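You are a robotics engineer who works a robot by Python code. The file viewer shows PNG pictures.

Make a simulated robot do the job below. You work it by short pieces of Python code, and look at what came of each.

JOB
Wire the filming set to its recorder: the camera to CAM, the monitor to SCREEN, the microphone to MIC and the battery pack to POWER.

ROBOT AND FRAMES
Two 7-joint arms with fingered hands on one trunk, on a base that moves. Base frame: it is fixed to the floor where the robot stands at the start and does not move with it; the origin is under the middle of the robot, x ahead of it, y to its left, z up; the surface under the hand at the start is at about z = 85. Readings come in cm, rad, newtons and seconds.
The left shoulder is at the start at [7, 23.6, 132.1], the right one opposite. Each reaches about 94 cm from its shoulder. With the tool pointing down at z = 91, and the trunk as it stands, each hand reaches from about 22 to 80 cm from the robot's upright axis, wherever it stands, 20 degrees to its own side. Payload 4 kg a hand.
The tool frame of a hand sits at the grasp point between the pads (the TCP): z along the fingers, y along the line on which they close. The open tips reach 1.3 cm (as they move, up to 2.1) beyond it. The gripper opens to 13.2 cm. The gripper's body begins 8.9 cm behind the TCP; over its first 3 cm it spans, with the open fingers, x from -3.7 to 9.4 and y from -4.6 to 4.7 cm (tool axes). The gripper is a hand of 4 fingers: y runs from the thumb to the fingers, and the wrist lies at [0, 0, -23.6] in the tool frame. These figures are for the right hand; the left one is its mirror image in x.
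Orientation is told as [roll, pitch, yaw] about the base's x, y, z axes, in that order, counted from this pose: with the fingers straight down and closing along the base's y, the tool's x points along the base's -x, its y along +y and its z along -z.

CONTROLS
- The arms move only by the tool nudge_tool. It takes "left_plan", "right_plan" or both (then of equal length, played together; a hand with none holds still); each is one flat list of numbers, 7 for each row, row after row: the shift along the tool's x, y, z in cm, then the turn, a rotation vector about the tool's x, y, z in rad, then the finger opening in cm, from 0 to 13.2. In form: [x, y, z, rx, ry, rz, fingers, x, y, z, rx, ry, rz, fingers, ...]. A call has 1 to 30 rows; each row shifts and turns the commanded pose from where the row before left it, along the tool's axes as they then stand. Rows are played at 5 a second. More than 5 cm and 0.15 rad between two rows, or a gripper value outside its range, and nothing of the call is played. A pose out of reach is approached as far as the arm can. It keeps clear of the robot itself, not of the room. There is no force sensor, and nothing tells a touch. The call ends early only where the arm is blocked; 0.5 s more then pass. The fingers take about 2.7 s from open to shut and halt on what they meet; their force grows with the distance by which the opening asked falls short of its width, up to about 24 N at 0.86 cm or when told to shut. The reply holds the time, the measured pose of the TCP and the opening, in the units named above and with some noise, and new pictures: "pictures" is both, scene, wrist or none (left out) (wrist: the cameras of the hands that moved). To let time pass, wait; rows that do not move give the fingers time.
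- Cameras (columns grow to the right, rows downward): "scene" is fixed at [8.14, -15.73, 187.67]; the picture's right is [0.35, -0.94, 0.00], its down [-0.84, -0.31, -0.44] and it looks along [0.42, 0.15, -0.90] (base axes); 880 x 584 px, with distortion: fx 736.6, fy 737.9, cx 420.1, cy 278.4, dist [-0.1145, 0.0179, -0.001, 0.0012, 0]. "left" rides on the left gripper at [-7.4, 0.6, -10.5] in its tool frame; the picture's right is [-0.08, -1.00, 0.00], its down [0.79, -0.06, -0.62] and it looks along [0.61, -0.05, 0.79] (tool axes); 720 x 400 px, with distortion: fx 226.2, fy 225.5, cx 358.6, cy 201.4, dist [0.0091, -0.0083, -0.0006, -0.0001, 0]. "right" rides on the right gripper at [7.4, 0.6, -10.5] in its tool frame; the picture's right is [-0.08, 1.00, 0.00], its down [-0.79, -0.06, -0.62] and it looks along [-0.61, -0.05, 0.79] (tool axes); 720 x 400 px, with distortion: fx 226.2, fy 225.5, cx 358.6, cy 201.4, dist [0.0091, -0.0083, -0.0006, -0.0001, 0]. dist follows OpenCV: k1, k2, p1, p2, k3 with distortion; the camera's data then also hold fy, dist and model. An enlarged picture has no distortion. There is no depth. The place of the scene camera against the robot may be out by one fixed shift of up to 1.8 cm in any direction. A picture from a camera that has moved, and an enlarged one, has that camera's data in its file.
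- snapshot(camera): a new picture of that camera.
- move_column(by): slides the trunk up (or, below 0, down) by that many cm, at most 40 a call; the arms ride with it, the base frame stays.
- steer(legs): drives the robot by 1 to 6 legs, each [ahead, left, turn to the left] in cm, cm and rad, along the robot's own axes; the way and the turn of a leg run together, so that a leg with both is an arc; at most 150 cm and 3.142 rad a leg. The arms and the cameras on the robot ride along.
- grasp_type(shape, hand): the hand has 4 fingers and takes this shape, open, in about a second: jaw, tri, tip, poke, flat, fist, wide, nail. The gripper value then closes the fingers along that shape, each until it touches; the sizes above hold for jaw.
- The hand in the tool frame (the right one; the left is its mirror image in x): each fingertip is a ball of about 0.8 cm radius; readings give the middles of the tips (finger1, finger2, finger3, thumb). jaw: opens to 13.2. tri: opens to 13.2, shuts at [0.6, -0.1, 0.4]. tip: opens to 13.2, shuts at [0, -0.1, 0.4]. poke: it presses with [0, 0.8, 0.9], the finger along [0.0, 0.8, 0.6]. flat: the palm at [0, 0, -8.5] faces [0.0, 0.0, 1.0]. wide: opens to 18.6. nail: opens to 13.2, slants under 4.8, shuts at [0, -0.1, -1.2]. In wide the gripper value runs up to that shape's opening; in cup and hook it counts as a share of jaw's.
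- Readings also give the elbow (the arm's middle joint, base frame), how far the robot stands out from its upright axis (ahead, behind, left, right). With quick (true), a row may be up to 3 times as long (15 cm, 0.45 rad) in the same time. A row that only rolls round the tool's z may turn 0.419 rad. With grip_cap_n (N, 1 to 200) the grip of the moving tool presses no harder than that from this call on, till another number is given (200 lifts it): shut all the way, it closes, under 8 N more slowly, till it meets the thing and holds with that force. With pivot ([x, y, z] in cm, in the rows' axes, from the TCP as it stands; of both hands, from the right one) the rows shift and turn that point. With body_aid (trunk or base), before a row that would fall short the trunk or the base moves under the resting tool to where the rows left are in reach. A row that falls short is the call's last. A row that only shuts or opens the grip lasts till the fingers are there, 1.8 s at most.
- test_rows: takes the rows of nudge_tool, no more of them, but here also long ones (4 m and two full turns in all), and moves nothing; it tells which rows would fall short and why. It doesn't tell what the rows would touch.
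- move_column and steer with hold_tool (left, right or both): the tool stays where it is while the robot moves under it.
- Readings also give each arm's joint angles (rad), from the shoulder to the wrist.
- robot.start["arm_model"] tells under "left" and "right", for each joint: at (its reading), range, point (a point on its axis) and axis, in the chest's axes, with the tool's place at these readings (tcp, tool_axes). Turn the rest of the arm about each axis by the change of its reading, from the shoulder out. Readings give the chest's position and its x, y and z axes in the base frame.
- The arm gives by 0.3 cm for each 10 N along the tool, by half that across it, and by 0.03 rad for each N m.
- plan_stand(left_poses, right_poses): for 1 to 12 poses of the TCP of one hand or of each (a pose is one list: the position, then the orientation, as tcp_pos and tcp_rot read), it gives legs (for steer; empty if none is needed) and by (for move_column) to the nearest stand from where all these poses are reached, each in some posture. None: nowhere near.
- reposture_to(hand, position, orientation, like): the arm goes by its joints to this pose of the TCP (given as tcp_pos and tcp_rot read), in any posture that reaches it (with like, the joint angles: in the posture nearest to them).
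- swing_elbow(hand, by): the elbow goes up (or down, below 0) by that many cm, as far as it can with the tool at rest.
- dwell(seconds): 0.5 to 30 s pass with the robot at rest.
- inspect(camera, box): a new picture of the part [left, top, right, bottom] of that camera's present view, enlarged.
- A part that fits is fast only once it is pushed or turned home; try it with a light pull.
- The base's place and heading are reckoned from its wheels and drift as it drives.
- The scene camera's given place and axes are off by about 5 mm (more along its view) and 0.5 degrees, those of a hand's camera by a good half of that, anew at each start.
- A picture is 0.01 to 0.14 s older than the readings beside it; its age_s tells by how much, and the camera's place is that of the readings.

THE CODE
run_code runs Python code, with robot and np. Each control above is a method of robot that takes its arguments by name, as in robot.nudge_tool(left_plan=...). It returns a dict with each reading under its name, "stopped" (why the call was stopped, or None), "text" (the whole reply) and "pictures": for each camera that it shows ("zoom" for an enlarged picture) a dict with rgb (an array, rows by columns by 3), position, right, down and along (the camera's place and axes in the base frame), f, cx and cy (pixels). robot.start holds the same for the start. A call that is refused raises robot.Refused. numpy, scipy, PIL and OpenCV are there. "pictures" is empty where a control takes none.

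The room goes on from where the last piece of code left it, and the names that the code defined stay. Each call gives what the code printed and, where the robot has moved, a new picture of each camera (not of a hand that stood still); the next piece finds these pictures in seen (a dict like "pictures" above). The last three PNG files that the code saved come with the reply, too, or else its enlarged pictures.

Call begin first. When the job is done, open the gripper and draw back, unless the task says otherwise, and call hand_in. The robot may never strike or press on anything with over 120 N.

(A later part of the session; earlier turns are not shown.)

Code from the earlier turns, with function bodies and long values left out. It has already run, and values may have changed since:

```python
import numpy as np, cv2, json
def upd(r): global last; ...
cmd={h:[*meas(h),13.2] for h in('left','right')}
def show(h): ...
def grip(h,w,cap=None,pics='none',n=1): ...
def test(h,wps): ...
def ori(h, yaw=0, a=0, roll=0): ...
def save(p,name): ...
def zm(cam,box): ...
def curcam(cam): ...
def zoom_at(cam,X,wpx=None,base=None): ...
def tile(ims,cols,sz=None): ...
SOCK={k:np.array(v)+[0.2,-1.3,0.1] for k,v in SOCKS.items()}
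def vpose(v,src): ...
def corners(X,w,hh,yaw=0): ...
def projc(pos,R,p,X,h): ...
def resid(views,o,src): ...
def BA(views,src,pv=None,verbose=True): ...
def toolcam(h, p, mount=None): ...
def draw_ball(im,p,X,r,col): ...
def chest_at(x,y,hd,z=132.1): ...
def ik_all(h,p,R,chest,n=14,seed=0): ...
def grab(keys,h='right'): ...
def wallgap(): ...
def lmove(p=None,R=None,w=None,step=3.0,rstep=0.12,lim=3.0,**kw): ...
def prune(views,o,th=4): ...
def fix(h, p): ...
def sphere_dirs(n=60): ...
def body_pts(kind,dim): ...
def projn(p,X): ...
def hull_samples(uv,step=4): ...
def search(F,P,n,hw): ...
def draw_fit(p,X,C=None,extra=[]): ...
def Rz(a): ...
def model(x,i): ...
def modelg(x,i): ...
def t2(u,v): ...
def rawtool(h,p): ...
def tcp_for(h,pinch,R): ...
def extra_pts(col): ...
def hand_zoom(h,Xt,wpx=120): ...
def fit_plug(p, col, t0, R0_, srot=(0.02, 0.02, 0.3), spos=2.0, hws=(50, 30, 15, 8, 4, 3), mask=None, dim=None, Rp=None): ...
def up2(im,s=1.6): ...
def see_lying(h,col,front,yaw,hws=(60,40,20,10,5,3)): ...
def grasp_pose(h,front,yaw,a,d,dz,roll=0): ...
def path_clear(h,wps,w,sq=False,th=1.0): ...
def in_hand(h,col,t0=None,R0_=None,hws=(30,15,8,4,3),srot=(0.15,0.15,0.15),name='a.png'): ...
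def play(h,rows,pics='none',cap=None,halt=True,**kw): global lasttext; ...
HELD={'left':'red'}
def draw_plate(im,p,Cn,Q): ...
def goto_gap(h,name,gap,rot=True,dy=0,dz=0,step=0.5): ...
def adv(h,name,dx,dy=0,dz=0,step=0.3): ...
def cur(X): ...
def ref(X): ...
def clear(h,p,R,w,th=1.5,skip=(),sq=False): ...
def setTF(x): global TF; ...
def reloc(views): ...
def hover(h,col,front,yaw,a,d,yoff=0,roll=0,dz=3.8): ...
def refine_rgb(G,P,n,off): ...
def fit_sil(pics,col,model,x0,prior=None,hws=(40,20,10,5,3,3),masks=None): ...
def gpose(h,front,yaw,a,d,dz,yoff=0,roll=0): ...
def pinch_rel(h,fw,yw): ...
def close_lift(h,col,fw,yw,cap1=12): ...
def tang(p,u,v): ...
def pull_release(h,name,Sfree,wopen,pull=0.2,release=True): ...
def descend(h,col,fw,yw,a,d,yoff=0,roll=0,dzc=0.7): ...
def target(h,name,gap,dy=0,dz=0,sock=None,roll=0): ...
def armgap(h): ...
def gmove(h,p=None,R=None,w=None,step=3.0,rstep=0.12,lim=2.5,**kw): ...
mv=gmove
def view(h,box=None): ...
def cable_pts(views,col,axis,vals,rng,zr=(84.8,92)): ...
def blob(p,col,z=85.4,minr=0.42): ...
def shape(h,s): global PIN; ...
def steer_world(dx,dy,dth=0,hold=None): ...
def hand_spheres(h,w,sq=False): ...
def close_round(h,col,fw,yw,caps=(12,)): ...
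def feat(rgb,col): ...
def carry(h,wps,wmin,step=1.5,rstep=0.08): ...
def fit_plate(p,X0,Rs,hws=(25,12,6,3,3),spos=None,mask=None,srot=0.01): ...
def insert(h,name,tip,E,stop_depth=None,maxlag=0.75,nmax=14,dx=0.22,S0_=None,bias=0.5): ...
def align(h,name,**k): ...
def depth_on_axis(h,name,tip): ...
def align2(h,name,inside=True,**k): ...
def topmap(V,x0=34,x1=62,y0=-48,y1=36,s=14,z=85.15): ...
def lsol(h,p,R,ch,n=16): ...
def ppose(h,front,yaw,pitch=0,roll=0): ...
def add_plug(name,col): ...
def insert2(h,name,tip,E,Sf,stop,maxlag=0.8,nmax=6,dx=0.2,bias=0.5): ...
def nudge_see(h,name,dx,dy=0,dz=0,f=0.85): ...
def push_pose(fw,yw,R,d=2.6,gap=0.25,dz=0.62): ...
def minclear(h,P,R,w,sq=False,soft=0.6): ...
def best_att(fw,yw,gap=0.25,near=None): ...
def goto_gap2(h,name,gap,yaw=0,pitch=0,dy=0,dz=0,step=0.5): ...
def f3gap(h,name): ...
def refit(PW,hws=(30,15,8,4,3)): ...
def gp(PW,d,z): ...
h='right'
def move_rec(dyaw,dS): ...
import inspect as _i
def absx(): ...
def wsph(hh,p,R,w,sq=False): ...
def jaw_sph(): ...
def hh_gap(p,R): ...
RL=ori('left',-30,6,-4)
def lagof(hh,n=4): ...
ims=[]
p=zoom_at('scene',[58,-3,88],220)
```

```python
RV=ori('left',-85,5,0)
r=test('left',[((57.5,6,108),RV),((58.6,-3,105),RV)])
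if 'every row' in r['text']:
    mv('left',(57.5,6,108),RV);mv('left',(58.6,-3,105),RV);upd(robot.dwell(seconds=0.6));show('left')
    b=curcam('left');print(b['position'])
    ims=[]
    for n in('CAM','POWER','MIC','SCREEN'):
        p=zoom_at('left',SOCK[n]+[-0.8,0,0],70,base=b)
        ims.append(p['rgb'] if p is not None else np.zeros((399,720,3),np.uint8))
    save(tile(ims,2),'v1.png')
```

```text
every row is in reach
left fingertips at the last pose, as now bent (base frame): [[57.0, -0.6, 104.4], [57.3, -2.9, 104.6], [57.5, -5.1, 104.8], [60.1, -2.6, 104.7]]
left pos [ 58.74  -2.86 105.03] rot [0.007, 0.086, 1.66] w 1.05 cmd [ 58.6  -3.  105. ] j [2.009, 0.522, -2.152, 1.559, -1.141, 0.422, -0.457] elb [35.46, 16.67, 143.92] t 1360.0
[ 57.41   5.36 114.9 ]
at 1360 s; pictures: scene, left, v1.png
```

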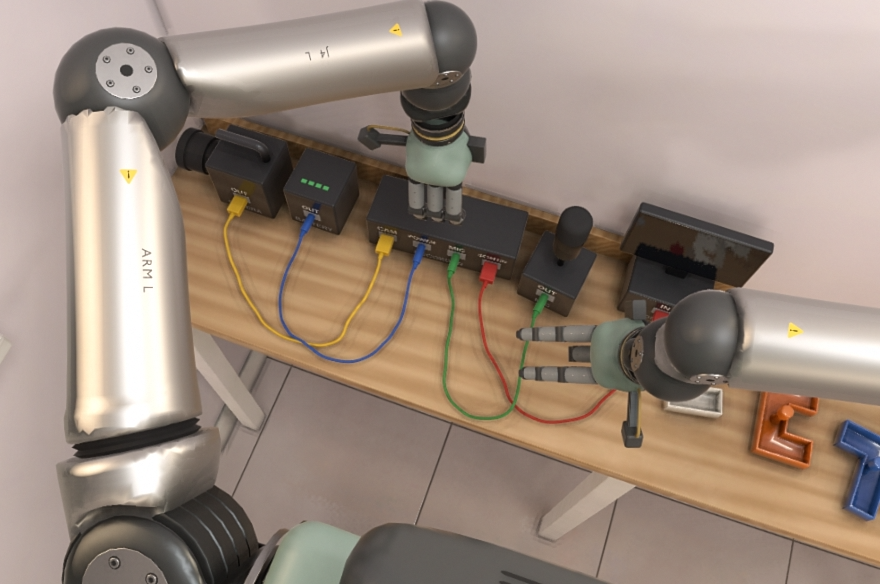

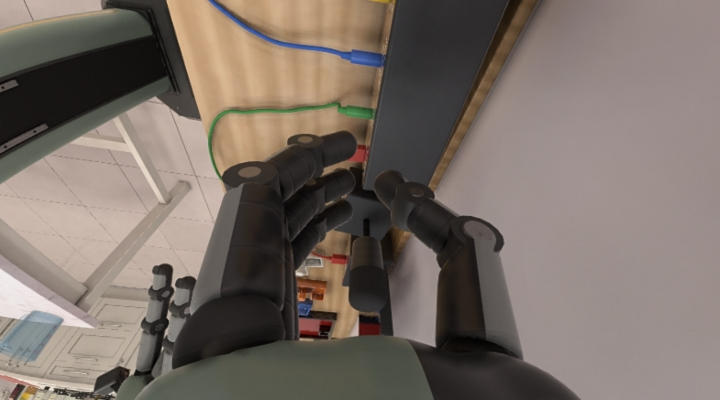

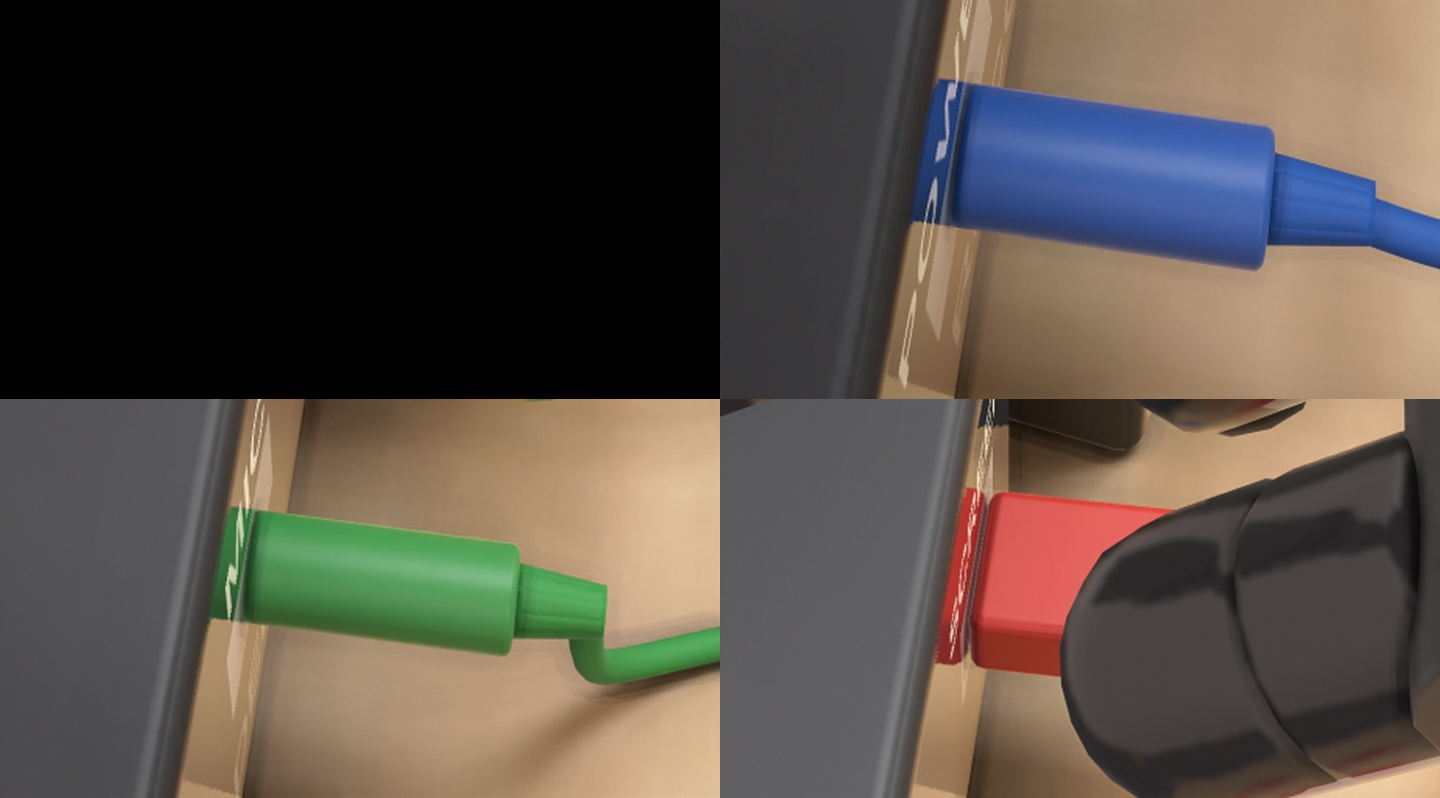

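```python
ims=[]
def zz(n,w=70):
    p=zoom_at('left',SOCK[n]+[-0.8,0,0],w);ims.append(p['rgb'] if p is not None else np.zeros((399,720,3),np.uint8))
zz('monitor',50)
mv('left',(56.5,-6,110),RV);upd(robot.dwell(seconds=0.6));zz('mic',50)
mv('left',(57.8,5,107),RV);upd(robot.dwell(seconds=0.6));zz('CAM')
mv('left',(57.2,15,109),RV);upd(robot.dwell(seconds=0.6));zz('battery');show('left');print(armgap('left'))
save(tile(ims,2),'v1.png')
```

```text
left pos [ 57.22  15.28 108.99] rot [0.007, 0.087, 1.659] w 1.05 cmd [ 57.2  15.  109. ] j [2.187, 0.801, -2.33, 1.499, -1.253, 0.501, -0.86] elb [28.74, 24.92, 145.22] t 1369.1
11.344931736708716
at 1369 s; pictures: scene, left, v1.png
```

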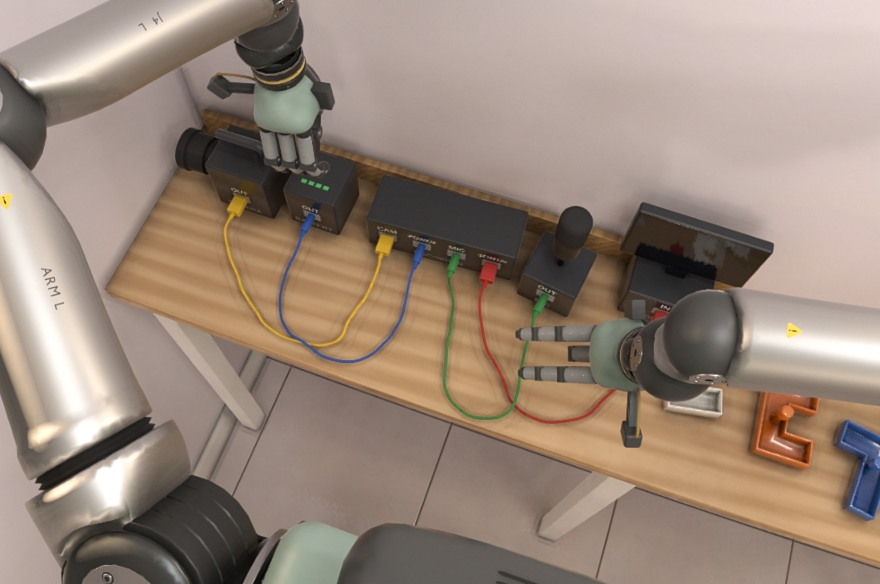

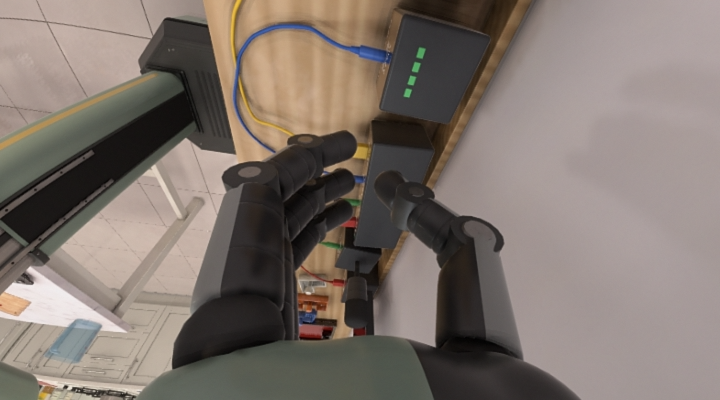

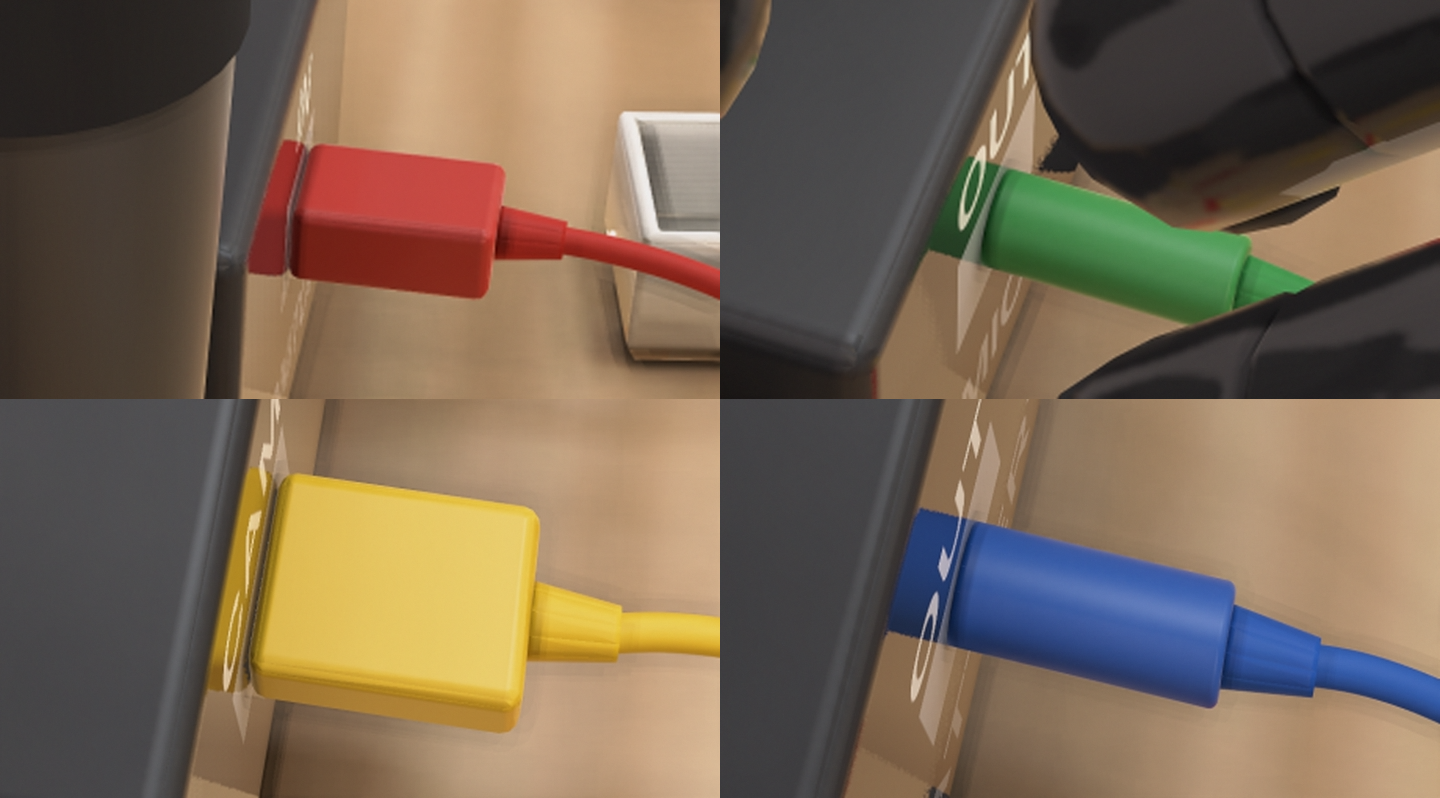

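```python
RP=ori('left',-30,15,0)
r=test('left',[((48,12,112),RP)]);r2=test('right',[((42,-38,110),ori('right',20,22,0))])
if 'every row' in r['text']: mv('left',(48,12,112),RP)
if 'every row' in r2['text']: mv('right',(42,-38,110),ori('right',20,22,0))
grip('left',13.2,n=3);grip('right',13.2,n=3)
upd(robot.dwell(seconds=5));show('left');show('right');print(armgap('left'),armgap('right'))
save(robot.start['pictures']['scene']['rgb'],'v1.png')
p=zm('scene',[150,110,720,488]);save(p['rgb'],'v2.png')
```

```text
every row is in reach
left fingertips at the last pose, as now bent (base frame): [[45.5, 12.1, 111.1], [47.5, 11.1, 111.7], [49.4, 10.0, 112.3], [48.9, 13.6, 111.8]]
every row is in reach
right fingertips at the last pose, as now bent (base frame): [[36.3, -29.2, 110.2], [41.4, -35.6, 109.7], [40.1, -27.5, 112.1], [42.9, -39.9, 109.8]]
left pos [ 47.96  12.24 112.3 ] rot [0.001, 0.257, 2.619] w 13.19 cmd [ 48.  12. 112.] j [2.339, 1.216, -2.133, 2.098, -1.34, 0.215, 0.351] elb [18.23, 33.55, 141.03] t 1386.6
right pos [ 41.91 -37.68 110.12] rot [-0.005, -0.383, 0.348] w 13.03 cmd [ 42. -38. 110.] j [2.162, 0.838, -1.913, 2.517, -1.222, -0.059, 1.312] elb [27.94, -69.01, 145.11] t 1386.6
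5.470844356203838 33.861114512435165
at 1387 s; pictures: scene, right, left, v1.png, v2.png
```

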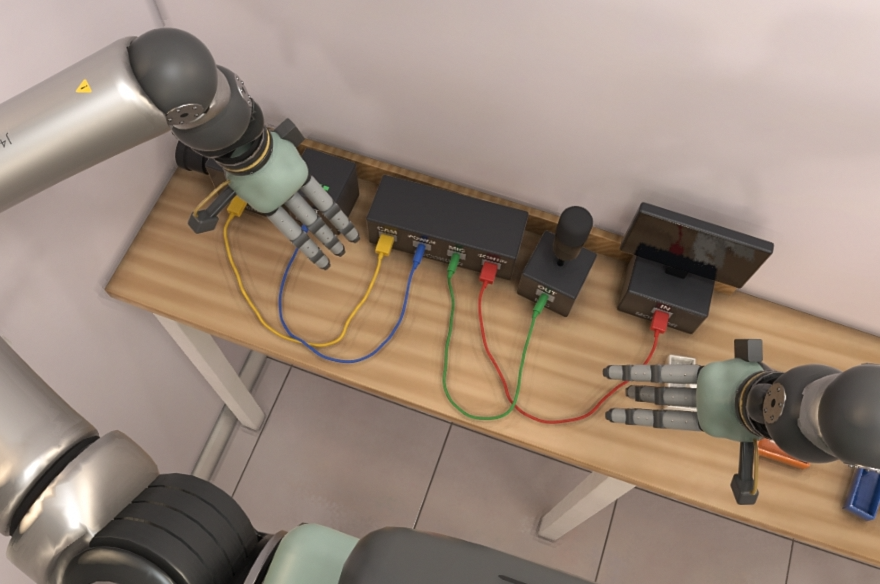

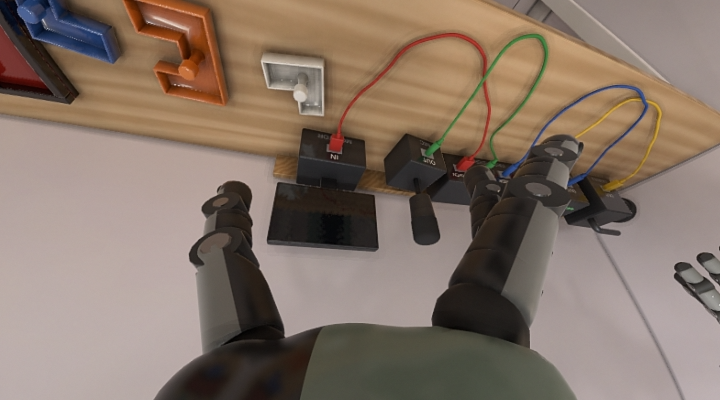

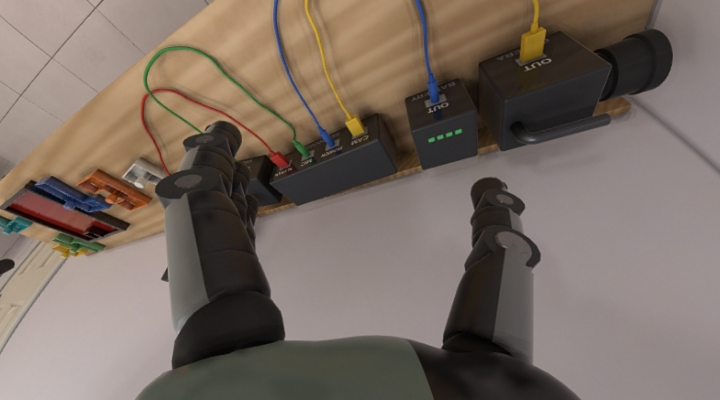

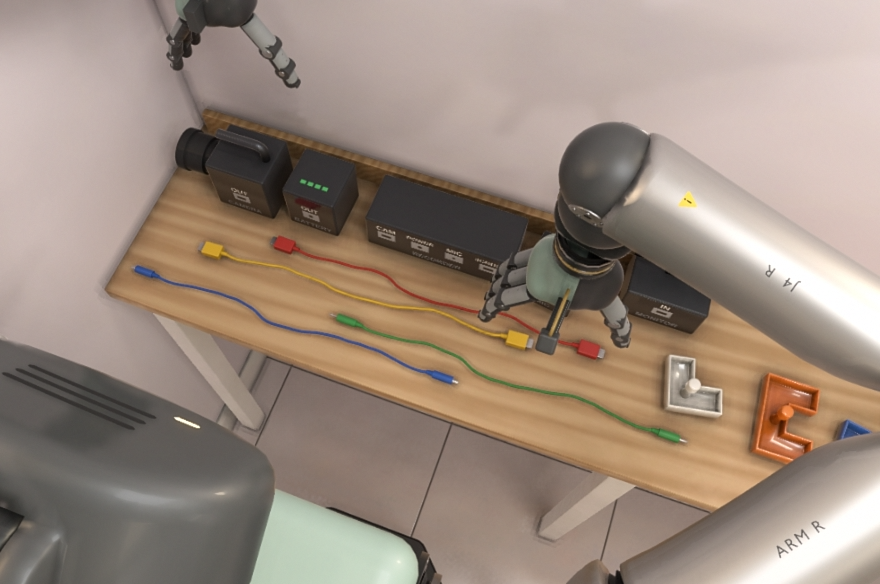

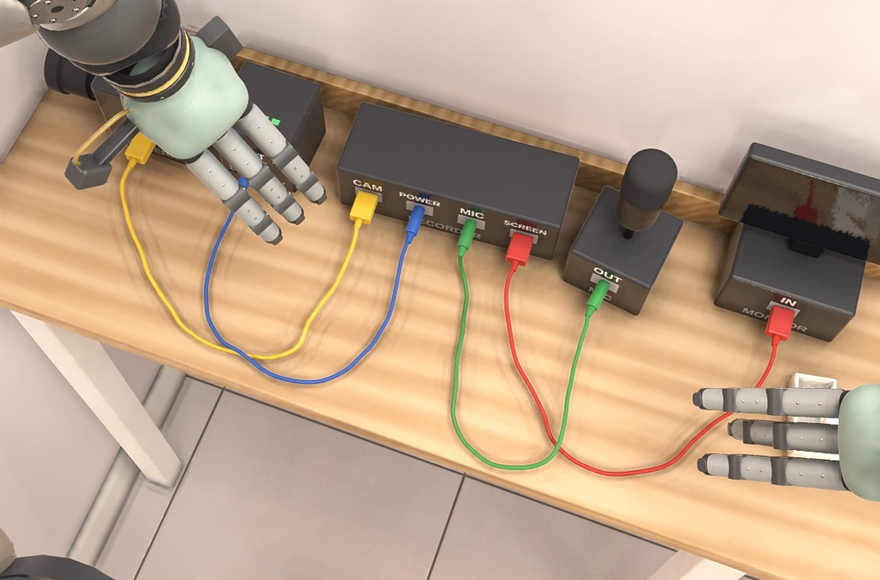

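Request:
hand_in()

```text
Handed in.
```

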